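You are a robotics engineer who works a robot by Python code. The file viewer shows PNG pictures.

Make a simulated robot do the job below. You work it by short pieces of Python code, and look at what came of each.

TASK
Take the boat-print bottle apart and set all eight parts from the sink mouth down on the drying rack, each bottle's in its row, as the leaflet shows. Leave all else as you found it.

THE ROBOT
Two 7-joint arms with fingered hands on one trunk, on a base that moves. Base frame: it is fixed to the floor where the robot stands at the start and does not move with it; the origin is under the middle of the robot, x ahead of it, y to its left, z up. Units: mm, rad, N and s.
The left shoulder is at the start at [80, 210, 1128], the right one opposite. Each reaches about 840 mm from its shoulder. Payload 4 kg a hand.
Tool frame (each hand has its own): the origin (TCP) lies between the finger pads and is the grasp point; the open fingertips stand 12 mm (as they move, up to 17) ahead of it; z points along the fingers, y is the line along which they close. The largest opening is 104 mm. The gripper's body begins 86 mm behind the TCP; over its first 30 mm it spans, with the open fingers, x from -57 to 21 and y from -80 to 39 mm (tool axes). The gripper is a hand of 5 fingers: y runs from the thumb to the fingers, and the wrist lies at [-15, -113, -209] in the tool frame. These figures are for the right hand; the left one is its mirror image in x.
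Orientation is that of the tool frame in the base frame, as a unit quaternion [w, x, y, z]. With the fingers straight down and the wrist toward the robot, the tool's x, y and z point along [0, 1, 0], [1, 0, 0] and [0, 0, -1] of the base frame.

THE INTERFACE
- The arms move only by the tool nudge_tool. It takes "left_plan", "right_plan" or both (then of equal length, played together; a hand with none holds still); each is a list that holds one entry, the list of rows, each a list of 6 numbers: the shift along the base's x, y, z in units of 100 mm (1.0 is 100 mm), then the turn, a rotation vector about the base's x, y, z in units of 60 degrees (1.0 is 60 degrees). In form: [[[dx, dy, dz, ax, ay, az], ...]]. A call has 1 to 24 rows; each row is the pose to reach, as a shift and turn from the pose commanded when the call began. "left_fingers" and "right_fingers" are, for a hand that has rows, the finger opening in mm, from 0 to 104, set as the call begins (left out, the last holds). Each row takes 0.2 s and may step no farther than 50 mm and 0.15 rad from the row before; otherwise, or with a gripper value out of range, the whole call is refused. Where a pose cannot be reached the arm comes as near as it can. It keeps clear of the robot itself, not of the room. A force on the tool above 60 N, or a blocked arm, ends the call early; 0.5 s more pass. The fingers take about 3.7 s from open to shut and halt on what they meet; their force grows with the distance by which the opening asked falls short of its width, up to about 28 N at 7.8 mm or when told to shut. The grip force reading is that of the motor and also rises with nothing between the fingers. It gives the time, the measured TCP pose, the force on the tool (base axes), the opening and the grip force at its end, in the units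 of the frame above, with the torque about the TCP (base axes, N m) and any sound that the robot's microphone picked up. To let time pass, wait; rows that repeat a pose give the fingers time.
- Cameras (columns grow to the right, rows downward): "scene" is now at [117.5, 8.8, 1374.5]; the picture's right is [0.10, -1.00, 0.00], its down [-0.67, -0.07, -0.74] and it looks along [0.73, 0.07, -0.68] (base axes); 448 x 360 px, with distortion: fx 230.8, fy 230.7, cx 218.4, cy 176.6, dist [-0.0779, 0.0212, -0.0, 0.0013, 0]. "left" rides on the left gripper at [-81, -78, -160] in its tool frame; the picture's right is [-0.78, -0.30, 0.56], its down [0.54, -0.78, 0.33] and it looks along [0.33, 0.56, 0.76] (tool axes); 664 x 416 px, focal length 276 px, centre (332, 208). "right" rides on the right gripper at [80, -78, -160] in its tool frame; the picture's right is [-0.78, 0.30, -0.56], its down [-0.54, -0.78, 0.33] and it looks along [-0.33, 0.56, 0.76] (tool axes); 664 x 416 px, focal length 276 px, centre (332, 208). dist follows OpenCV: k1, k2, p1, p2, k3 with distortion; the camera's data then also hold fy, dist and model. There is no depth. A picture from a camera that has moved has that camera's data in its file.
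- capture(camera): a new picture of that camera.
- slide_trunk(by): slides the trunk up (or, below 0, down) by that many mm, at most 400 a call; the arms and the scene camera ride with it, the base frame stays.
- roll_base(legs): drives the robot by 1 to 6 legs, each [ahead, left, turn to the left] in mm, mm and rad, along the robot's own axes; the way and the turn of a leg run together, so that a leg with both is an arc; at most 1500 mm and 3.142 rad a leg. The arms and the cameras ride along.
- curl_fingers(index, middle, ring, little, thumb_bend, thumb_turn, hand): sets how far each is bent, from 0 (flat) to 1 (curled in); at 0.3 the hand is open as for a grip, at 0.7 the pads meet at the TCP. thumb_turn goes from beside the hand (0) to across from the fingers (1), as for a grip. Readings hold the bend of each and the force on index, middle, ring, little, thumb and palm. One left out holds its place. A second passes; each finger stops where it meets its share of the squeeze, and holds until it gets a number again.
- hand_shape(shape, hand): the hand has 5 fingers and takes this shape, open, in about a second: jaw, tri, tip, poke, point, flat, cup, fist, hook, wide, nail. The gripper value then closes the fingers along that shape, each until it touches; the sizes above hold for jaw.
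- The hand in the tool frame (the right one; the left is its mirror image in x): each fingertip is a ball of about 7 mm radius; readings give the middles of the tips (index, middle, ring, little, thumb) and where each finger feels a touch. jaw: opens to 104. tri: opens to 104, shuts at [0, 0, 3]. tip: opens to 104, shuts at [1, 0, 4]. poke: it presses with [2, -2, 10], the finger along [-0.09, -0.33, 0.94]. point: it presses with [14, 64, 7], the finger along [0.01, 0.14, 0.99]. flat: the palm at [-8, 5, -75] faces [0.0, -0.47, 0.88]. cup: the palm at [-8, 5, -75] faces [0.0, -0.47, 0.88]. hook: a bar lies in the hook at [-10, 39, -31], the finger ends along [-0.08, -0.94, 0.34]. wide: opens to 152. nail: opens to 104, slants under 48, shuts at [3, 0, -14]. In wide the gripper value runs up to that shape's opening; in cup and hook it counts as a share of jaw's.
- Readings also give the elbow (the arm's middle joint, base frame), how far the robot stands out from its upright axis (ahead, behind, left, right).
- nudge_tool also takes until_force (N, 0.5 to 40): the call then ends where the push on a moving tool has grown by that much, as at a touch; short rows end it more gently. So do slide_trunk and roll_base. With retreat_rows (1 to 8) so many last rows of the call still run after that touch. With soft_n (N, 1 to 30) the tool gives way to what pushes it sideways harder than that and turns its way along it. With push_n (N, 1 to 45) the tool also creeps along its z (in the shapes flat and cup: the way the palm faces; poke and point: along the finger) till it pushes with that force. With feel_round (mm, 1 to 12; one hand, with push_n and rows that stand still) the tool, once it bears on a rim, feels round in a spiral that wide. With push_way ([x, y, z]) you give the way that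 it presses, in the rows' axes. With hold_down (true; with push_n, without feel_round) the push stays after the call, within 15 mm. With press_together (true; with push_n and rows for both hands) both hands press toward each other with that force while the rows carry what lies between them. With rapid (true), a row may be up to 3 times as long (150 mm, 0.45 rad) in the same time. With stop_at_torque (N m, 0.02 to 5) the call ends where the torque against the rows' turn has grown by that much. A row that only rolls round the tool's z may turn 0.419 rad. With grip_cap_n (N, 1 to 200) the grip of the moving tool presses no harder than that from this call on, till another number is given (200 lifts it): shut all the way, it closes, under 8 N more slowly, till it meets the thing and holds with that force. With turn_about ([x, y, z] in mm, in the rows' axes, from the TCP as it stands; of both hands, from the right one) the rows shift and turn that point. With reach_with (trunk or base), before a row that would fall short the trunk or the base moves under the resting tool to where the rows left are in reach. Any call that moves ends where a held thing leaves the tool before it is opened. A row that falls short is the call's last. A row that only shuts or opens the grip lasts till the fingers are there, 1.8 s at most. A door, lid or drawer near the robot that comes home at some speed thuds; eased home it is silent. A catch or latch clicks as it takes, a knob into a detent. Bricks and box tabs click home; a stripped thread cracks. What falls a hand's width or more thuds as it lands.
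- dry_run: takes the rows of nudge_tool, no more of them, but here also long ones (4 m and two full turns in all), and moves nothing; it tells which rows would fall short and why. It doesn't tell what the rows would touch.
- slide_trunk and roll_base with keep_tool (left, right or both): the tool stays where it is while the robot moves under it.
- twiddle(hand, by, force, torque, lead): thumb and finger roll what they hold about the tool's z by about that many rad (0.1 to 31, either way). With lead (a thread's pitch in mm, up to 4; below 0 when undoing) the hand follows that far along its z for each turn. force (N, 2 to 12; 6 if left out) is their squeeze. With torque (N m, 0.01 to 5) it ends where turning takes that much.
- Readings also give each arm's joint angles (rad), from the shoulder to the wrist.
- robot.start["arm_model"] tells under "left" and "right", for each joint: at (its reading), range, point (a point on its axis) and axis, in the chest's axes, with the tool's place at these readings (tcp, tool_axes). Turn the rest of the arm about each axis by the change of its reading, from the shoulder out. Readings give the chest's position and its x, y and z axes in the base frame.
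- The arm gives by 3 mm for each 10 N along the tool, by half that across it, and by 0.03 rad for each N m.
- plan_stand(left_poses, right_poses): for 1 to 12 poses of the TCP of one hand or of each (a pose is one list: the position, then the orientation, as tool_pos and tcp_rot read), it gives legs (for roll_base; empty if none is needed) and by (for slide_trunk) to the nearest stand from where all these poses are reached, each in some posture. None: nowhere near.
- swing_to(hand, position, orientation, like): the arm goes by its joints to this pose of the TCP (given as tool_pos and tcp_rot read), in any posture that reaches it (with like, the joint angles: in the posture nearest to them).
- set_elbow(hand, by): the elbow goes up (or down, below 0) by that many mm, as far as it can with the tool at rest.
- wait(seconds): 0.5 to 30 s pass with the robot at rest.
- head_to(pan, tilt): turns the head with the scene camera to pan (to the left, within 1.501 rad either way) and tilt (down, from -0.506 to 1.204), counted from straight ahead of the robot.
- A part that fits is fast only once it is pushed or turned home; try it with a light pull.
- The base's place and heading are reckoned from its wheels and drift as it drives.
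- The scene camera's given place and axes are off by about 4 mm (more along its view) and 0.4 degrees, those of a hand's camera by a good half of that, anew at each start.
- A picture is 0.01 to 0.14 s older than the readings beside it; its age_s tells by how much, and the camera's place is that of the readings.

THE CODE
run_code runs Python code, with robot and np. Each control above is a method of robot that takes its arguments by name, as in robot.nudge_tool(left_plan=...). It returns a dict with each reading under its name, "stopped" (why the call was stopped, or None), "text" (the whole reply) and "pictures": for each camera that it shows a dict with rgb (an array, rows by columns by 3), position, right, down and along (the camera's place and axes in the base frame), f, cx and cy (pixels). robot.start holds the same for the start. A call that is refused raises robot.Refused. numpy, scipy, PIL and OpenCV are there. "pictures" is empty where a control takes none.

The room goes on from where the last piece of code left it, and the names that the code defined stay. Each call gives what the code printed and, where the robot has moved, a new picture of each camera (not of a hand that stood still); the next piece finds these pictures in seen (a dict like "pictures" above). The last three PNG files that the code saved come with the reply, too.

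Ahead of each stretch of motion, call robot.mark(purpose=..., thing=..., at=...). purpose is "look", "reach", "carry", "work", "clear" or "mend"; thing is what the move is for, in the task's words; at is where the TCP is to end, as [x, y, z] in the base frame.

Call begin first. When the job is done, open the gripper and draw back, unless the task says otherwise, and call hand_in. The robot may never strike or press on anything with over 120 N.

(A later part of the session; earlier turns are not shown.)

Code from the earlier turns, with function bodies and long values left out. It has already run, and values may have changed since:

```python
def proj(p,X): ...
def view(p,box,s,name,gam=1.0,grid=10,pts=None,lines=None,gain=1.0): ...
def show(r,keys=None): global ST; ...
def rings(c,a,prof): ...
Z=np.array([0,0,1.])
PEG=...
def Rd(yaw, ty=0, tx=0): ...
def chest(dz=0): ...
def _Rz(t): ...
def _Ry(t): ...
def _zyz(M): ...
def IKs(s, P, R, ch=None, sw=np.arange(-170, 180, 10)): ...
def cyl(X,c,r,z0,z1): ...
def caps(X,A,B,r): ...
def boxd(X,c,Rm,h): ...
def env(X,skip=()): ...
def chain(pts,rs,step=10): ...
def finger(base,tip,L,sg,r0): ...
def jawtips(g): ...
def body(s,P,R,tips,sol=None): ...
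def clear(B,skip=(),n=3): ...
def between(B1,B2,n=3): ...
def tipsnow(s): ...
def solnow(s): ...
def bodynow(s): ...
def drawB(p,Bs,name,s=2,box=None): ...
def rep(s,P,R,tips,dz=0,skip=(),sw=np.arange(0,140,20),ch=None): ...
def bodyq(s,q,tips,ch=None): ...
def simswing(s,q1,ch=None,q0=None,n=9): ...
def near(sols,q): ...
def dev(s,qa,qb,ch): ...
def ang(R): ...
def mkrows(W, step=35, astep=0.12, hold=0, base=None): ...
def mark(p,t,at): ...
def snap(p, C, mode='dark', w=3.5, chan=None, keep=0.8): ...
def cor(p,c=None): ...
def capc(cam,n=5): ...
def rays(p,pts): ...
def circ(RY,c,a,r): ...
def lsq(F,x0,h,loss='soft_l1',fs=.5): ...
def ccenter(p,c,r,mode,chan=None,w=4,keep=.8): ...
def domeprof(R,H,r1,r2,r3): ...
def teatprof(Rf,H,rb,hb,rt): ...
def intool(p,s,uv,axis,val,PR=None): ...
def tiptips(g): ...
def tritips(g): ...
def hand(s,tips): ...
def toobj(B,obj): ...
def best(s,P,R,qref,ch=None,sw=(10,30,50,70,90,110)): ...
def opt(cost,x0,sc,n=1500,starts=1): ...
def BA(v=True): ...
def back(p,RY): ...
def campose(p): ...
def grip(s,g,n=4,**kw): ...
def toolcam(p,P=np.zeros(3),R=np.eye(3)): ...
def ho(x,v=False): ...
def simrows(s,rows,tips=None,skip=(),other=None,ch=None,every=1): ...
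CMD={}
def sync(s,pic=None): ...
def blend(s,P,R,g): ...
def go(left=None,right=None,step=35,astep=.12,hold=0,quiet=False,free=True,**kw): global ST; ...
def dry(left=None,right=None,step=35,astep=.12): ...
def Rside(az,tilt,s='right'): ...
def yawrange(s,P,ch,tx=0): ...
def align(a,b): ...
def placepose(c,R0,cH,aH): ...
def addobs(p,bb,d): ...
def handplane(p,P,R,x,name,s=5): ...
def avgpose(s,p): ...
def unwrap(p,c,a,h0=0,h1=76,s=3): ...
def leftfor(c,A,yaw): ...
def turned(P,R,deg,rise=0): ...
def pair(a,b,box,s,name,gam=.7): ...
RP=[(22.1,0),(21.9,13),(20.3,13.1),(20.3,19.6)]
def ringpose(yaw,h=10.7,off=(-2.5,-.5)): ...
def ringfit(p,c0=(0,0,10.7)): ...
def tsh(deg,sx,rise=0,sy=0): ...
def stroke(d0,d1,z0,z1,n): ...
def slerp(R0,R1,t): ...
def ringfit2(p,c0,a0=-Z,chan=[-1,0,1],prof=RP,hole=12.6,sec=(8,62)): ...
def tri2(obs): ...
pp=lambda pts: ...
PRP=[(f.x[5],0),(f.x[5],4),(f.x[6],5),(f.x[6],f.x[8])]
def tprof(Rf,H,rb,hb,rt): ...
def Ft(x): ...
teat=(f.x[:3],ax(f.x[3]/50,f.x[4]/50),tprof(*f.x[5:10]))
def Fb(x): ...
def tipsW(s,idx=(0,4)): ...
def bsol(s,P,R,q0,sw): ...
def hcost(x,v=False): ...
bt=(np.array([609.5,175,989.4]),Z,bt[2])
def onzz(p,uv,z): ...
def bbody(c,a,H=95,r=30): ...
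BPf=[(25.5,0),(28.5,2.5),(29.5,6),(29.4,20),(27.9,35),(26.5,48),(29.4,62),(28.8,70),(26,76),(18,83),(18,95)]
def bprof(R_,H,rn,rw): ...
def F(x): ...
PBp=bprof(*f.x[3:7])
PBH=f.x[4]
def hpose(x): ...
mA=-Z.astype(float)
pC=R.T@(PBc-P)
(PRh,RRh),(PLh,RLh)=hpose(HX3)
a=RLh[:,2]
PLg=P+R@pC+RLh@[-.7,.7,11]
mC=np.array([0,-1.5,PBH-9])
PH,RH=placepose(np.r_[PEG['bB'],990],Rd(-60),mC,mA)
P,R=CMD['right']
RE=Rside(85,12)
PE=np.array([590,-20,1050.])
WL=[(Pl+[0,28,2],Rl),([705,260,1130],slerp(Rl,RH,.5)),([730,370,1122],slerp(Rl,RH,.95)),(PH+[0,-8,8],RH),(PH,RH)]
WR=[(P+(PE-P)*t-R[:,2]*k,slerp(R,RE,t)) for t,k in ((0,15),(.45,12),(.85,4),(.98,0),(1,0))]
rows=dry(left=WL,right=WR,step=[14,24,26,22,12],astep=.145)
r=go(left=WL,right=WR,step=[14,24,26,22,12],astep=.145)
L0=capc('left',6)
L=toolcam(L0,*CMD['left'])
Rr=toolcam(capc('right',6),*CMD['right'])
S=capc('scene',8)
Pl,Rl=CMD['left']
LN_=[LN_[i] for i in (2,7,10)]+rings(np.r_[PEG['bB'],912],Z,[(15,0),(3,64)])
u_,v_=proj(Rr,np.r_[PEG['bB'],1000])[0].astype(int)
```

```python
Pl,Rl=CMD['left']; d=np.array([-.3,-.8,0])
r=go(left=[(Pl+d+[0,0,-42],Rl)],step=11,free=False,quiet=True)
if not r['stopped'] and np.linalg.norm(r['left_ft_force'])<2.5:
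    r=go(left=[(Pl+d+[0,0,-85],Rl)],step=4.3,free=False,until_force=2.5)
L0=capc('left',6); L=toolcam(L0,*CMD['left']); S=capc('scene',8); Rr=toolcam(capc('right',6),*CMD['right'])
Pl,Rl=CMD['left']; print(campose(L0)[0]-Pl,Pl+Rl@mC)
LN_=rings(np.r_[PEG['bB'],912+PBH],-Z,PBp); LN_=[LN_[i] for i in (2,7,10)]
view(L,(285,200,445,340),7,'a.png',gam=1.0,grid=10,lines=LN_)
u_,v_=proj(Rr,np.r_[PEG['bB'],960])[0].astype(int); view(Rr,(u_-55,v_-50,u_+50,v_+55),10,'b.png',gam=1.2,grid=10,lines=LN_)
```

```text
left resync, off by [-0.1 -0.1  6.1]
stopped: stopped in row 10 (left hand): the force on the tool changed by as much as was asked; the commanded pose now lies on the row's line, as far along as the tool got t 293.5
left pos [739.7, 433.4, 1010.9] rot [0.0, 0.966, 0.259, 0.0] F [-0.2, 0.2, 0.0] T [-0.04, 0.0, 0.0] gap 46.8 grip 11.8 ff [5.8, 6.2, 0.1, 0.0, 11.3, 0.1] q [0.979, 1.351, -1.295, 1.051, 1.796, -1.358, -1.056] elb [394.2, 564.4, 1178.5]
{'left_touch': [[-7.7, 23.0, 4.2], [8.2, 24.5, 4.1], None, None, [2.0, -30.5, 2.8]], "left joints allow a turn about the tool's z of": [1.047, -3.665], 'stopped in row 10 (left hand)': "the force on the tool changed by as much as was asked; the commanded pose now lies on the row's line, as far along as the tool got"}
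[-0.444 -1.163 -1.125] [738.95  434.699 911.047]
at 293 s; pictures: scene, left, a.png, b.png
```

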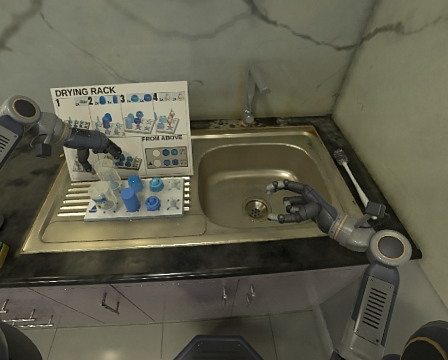

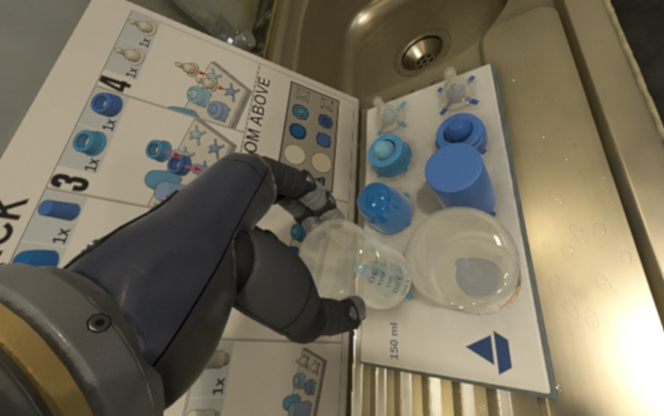

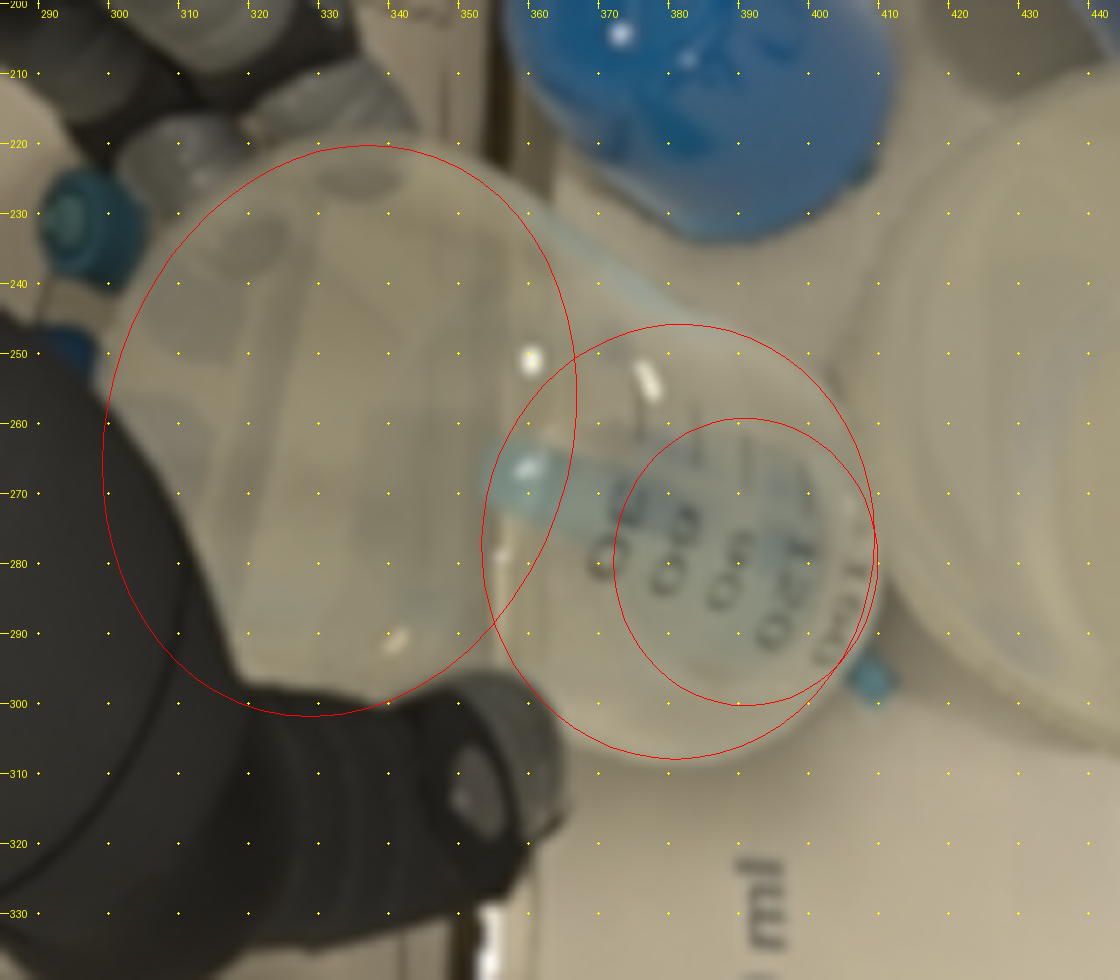

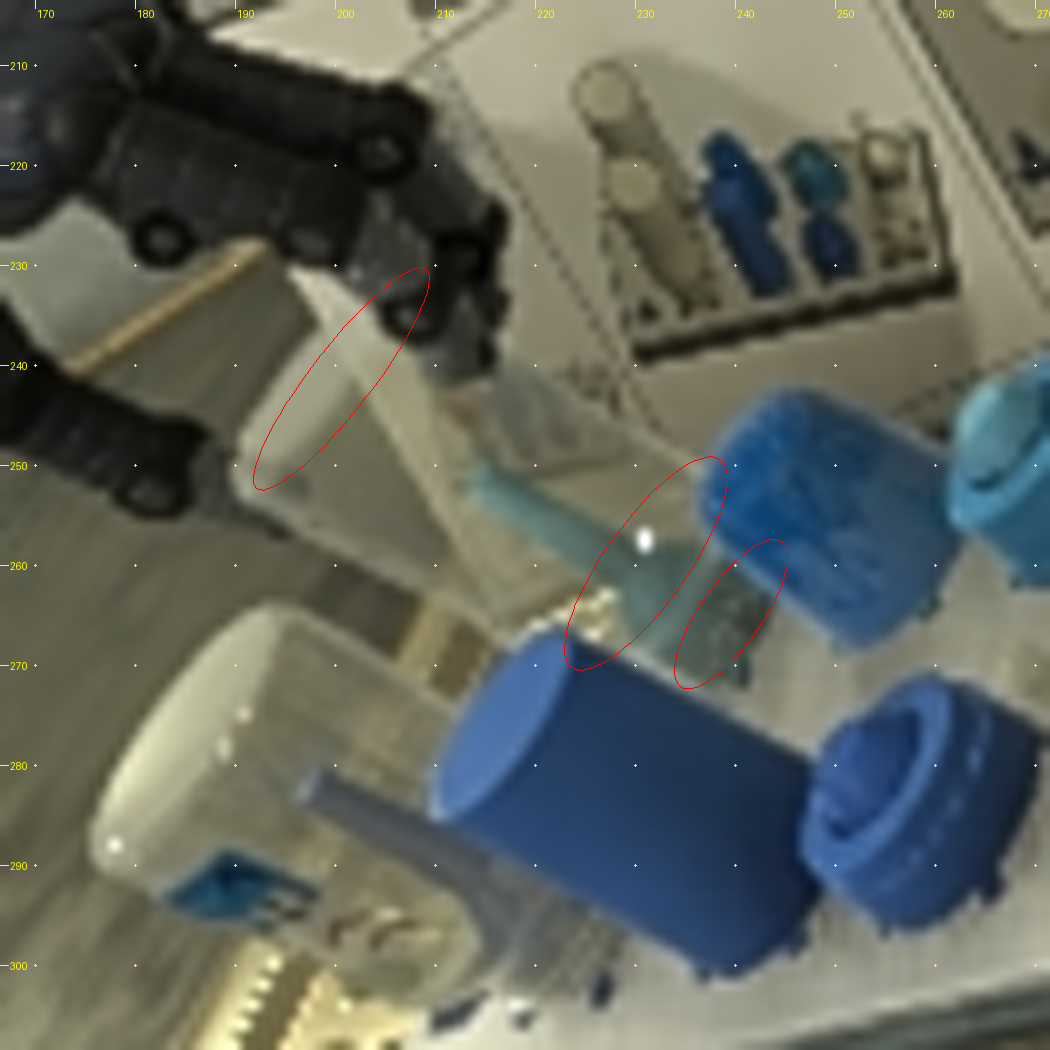

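```python
PEl=np.array([585,420,1110.])
mark('clear','plain bottle',PEl)
r=grip('left',76,n=1)
Pl,Rl=CMD['left']
if r['left_finger_gap']>66:
    r=go(left=[(Pl+[0,0,42],Rl),(Pl+[-35,-2,80],Rl),(PEl,Rl)],step=[14,26,32])
L=toolcam(capc('left',8),*CMD['left']); S=capc('scene',10); Rr=toolcam(capc('right',8),*CMD['right'])
ALL=[]
for k,prof,inv in (('bB',PBp,1),('bF',BPf,1),('rB',PRP,0),('rF',RP,0),('tB',teat[2],0),('tF',bt[2],0)):
    H=prof[-1][1]; g=rings(np.r_[PEG[k],912+H*inv],-Z if inv else Z,prof); ALL+=[g[0],g[9] if k[0]=='t' else g[-1]]
view(S,(70,150,205,230),8,'c.png',gam=1,grid=0)
view(Rr,(165,215,325,330),7,'b.png',gam=1.1,grid=0)
view(Rr,(165,215,325,330),7,'a.png',gam=1.1,grid=0,lines=ALL)
```

```text
stopped: None t 295.0
left pos [739.6, 433.4, 1010.7] rot [0.0, 0.966, 0.259, 0.0] F [0.1, -0.8, 0.6] T [-0.04, -0.01, 0.01] gap 76.7 grip 0.1 ff [0.0, 0.0, 0.1, 0.0, 0.0, 0.0] q [0.979, 1.351, -1.295, 1.051, 1.796, -1.356, -1.056] elb [394.2, 564.4, 1178.5]
{'left_mean force': [-0.09, -0.09, 0.3], 'right_mean force': [0.09, 0.19, -0.12], "left joints allow a turn about the tool's z of": [1.047, -3.665]}
[[-8.0, 44.8, 4.2], [9.5, 45.1, 4.1], [25.1, -6.0, -57.1], [37.0, -7.5, -62.3], [0.2, -46.3, 3.7]]
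stopped: None t 297.5
left pos [584.1, 419.4, 1110.4] rot [-0.001, 0.966, 0.259, 0.003] F [0.1, 0.0, -0.4] T [-0.03, 0.02, 0.03] gap 76.7 grip 0.0 ff [0.0, 0.1, 0.0, 0.1, 0.0, 0.0] q [1.421, 1.426, -1.171, 1.698, 1.922, -1.511, -0.738] elb [275.4, 605.9, 1200.4]
{"left joints allow a turn about the tool's z of": [1.396, -1.571]}
at 297 s; pictures: scene, left, c.png, b.png, a.png
```

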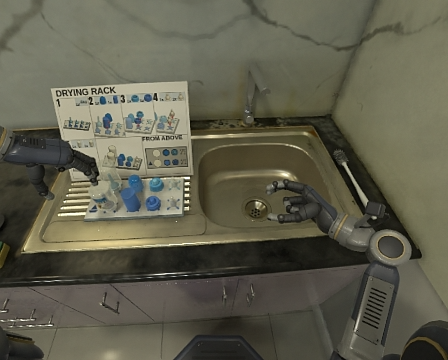

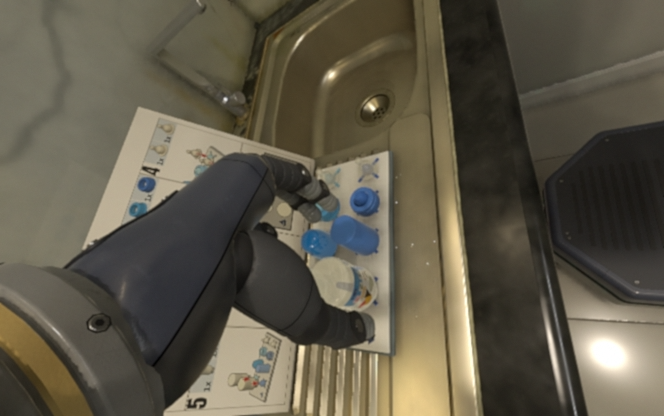

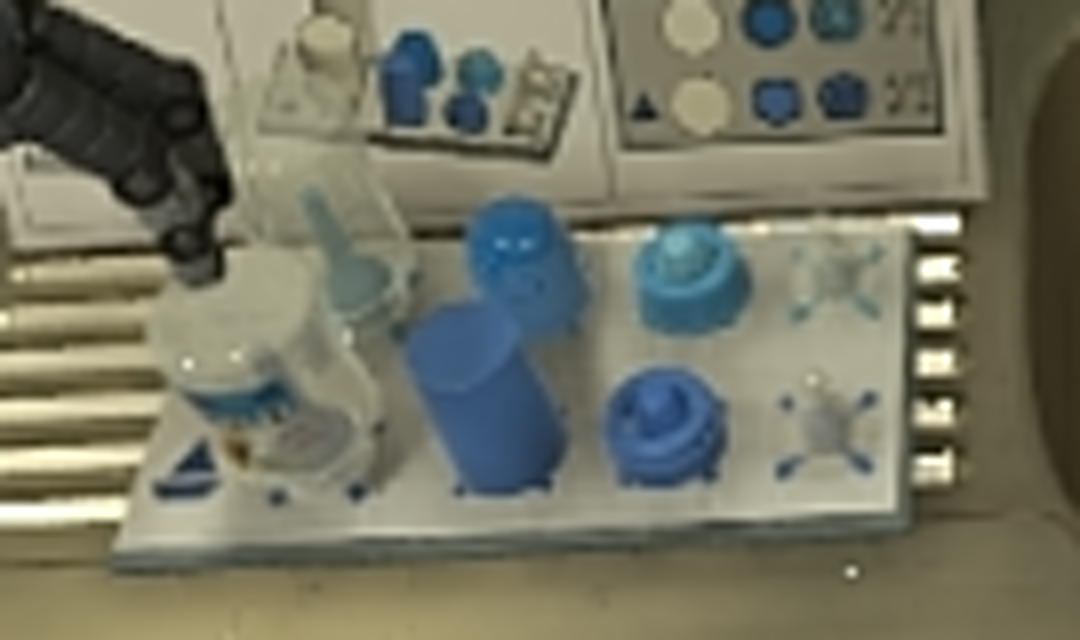

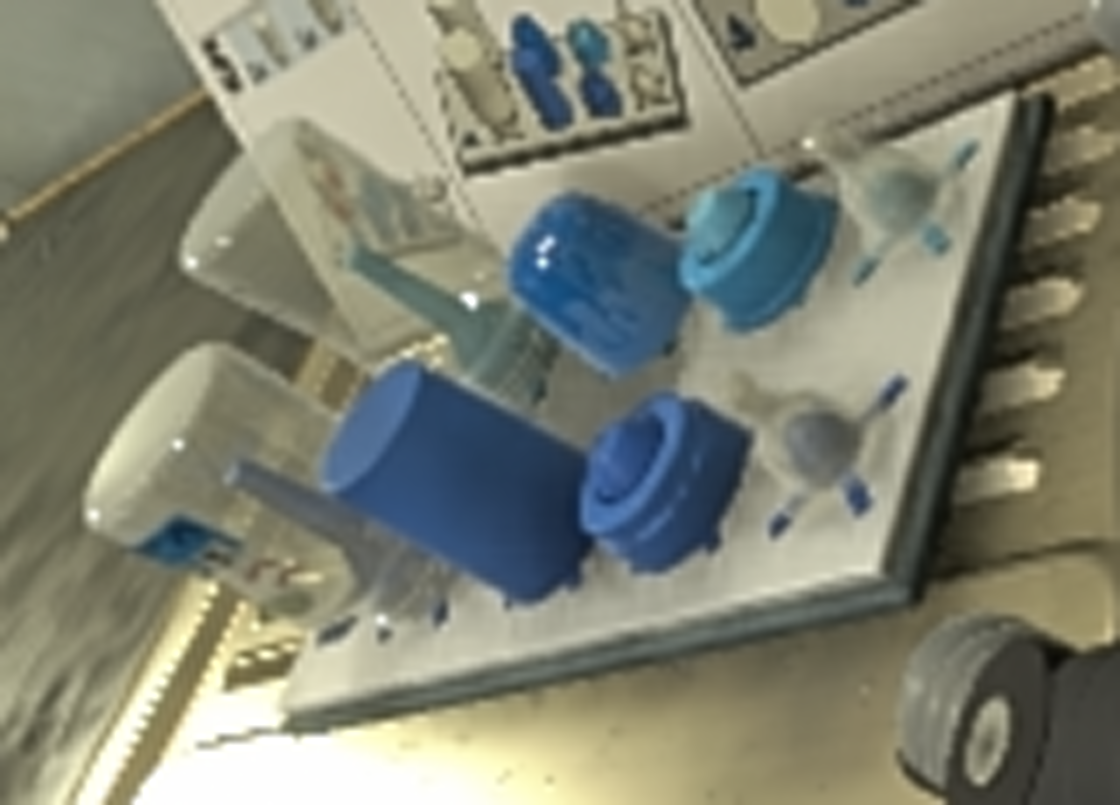

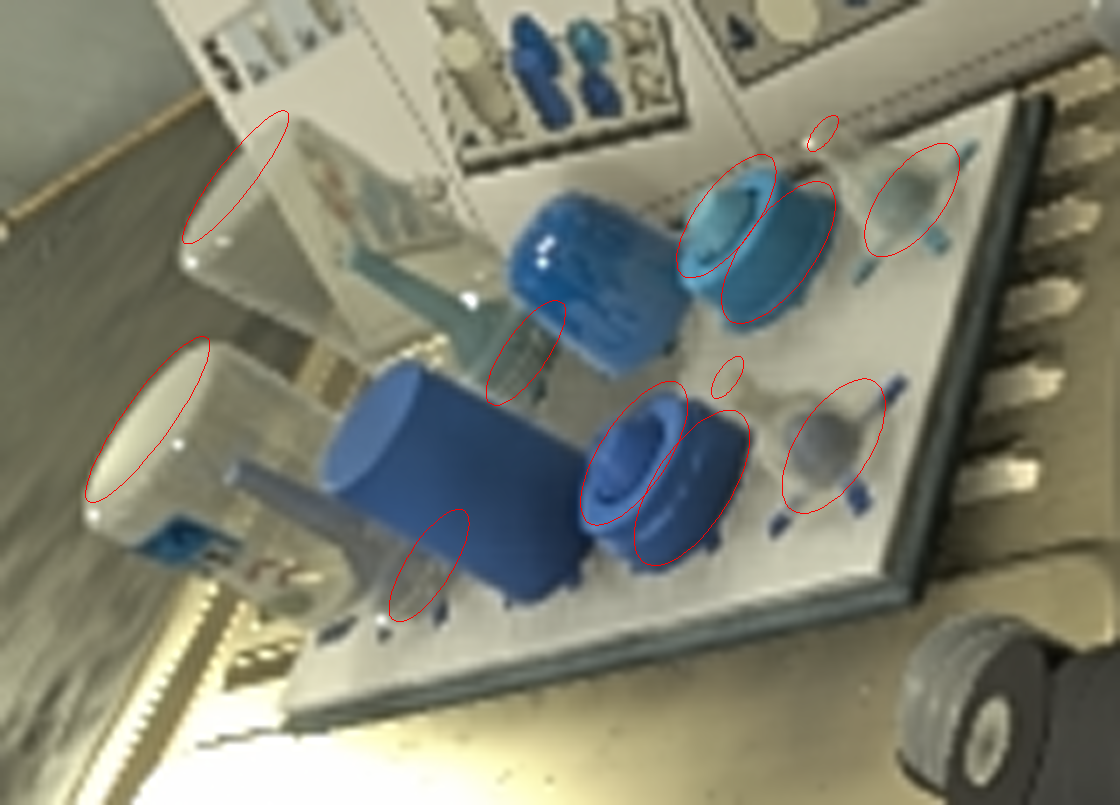

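Request:
hand_in()

```text
Handed in.
```

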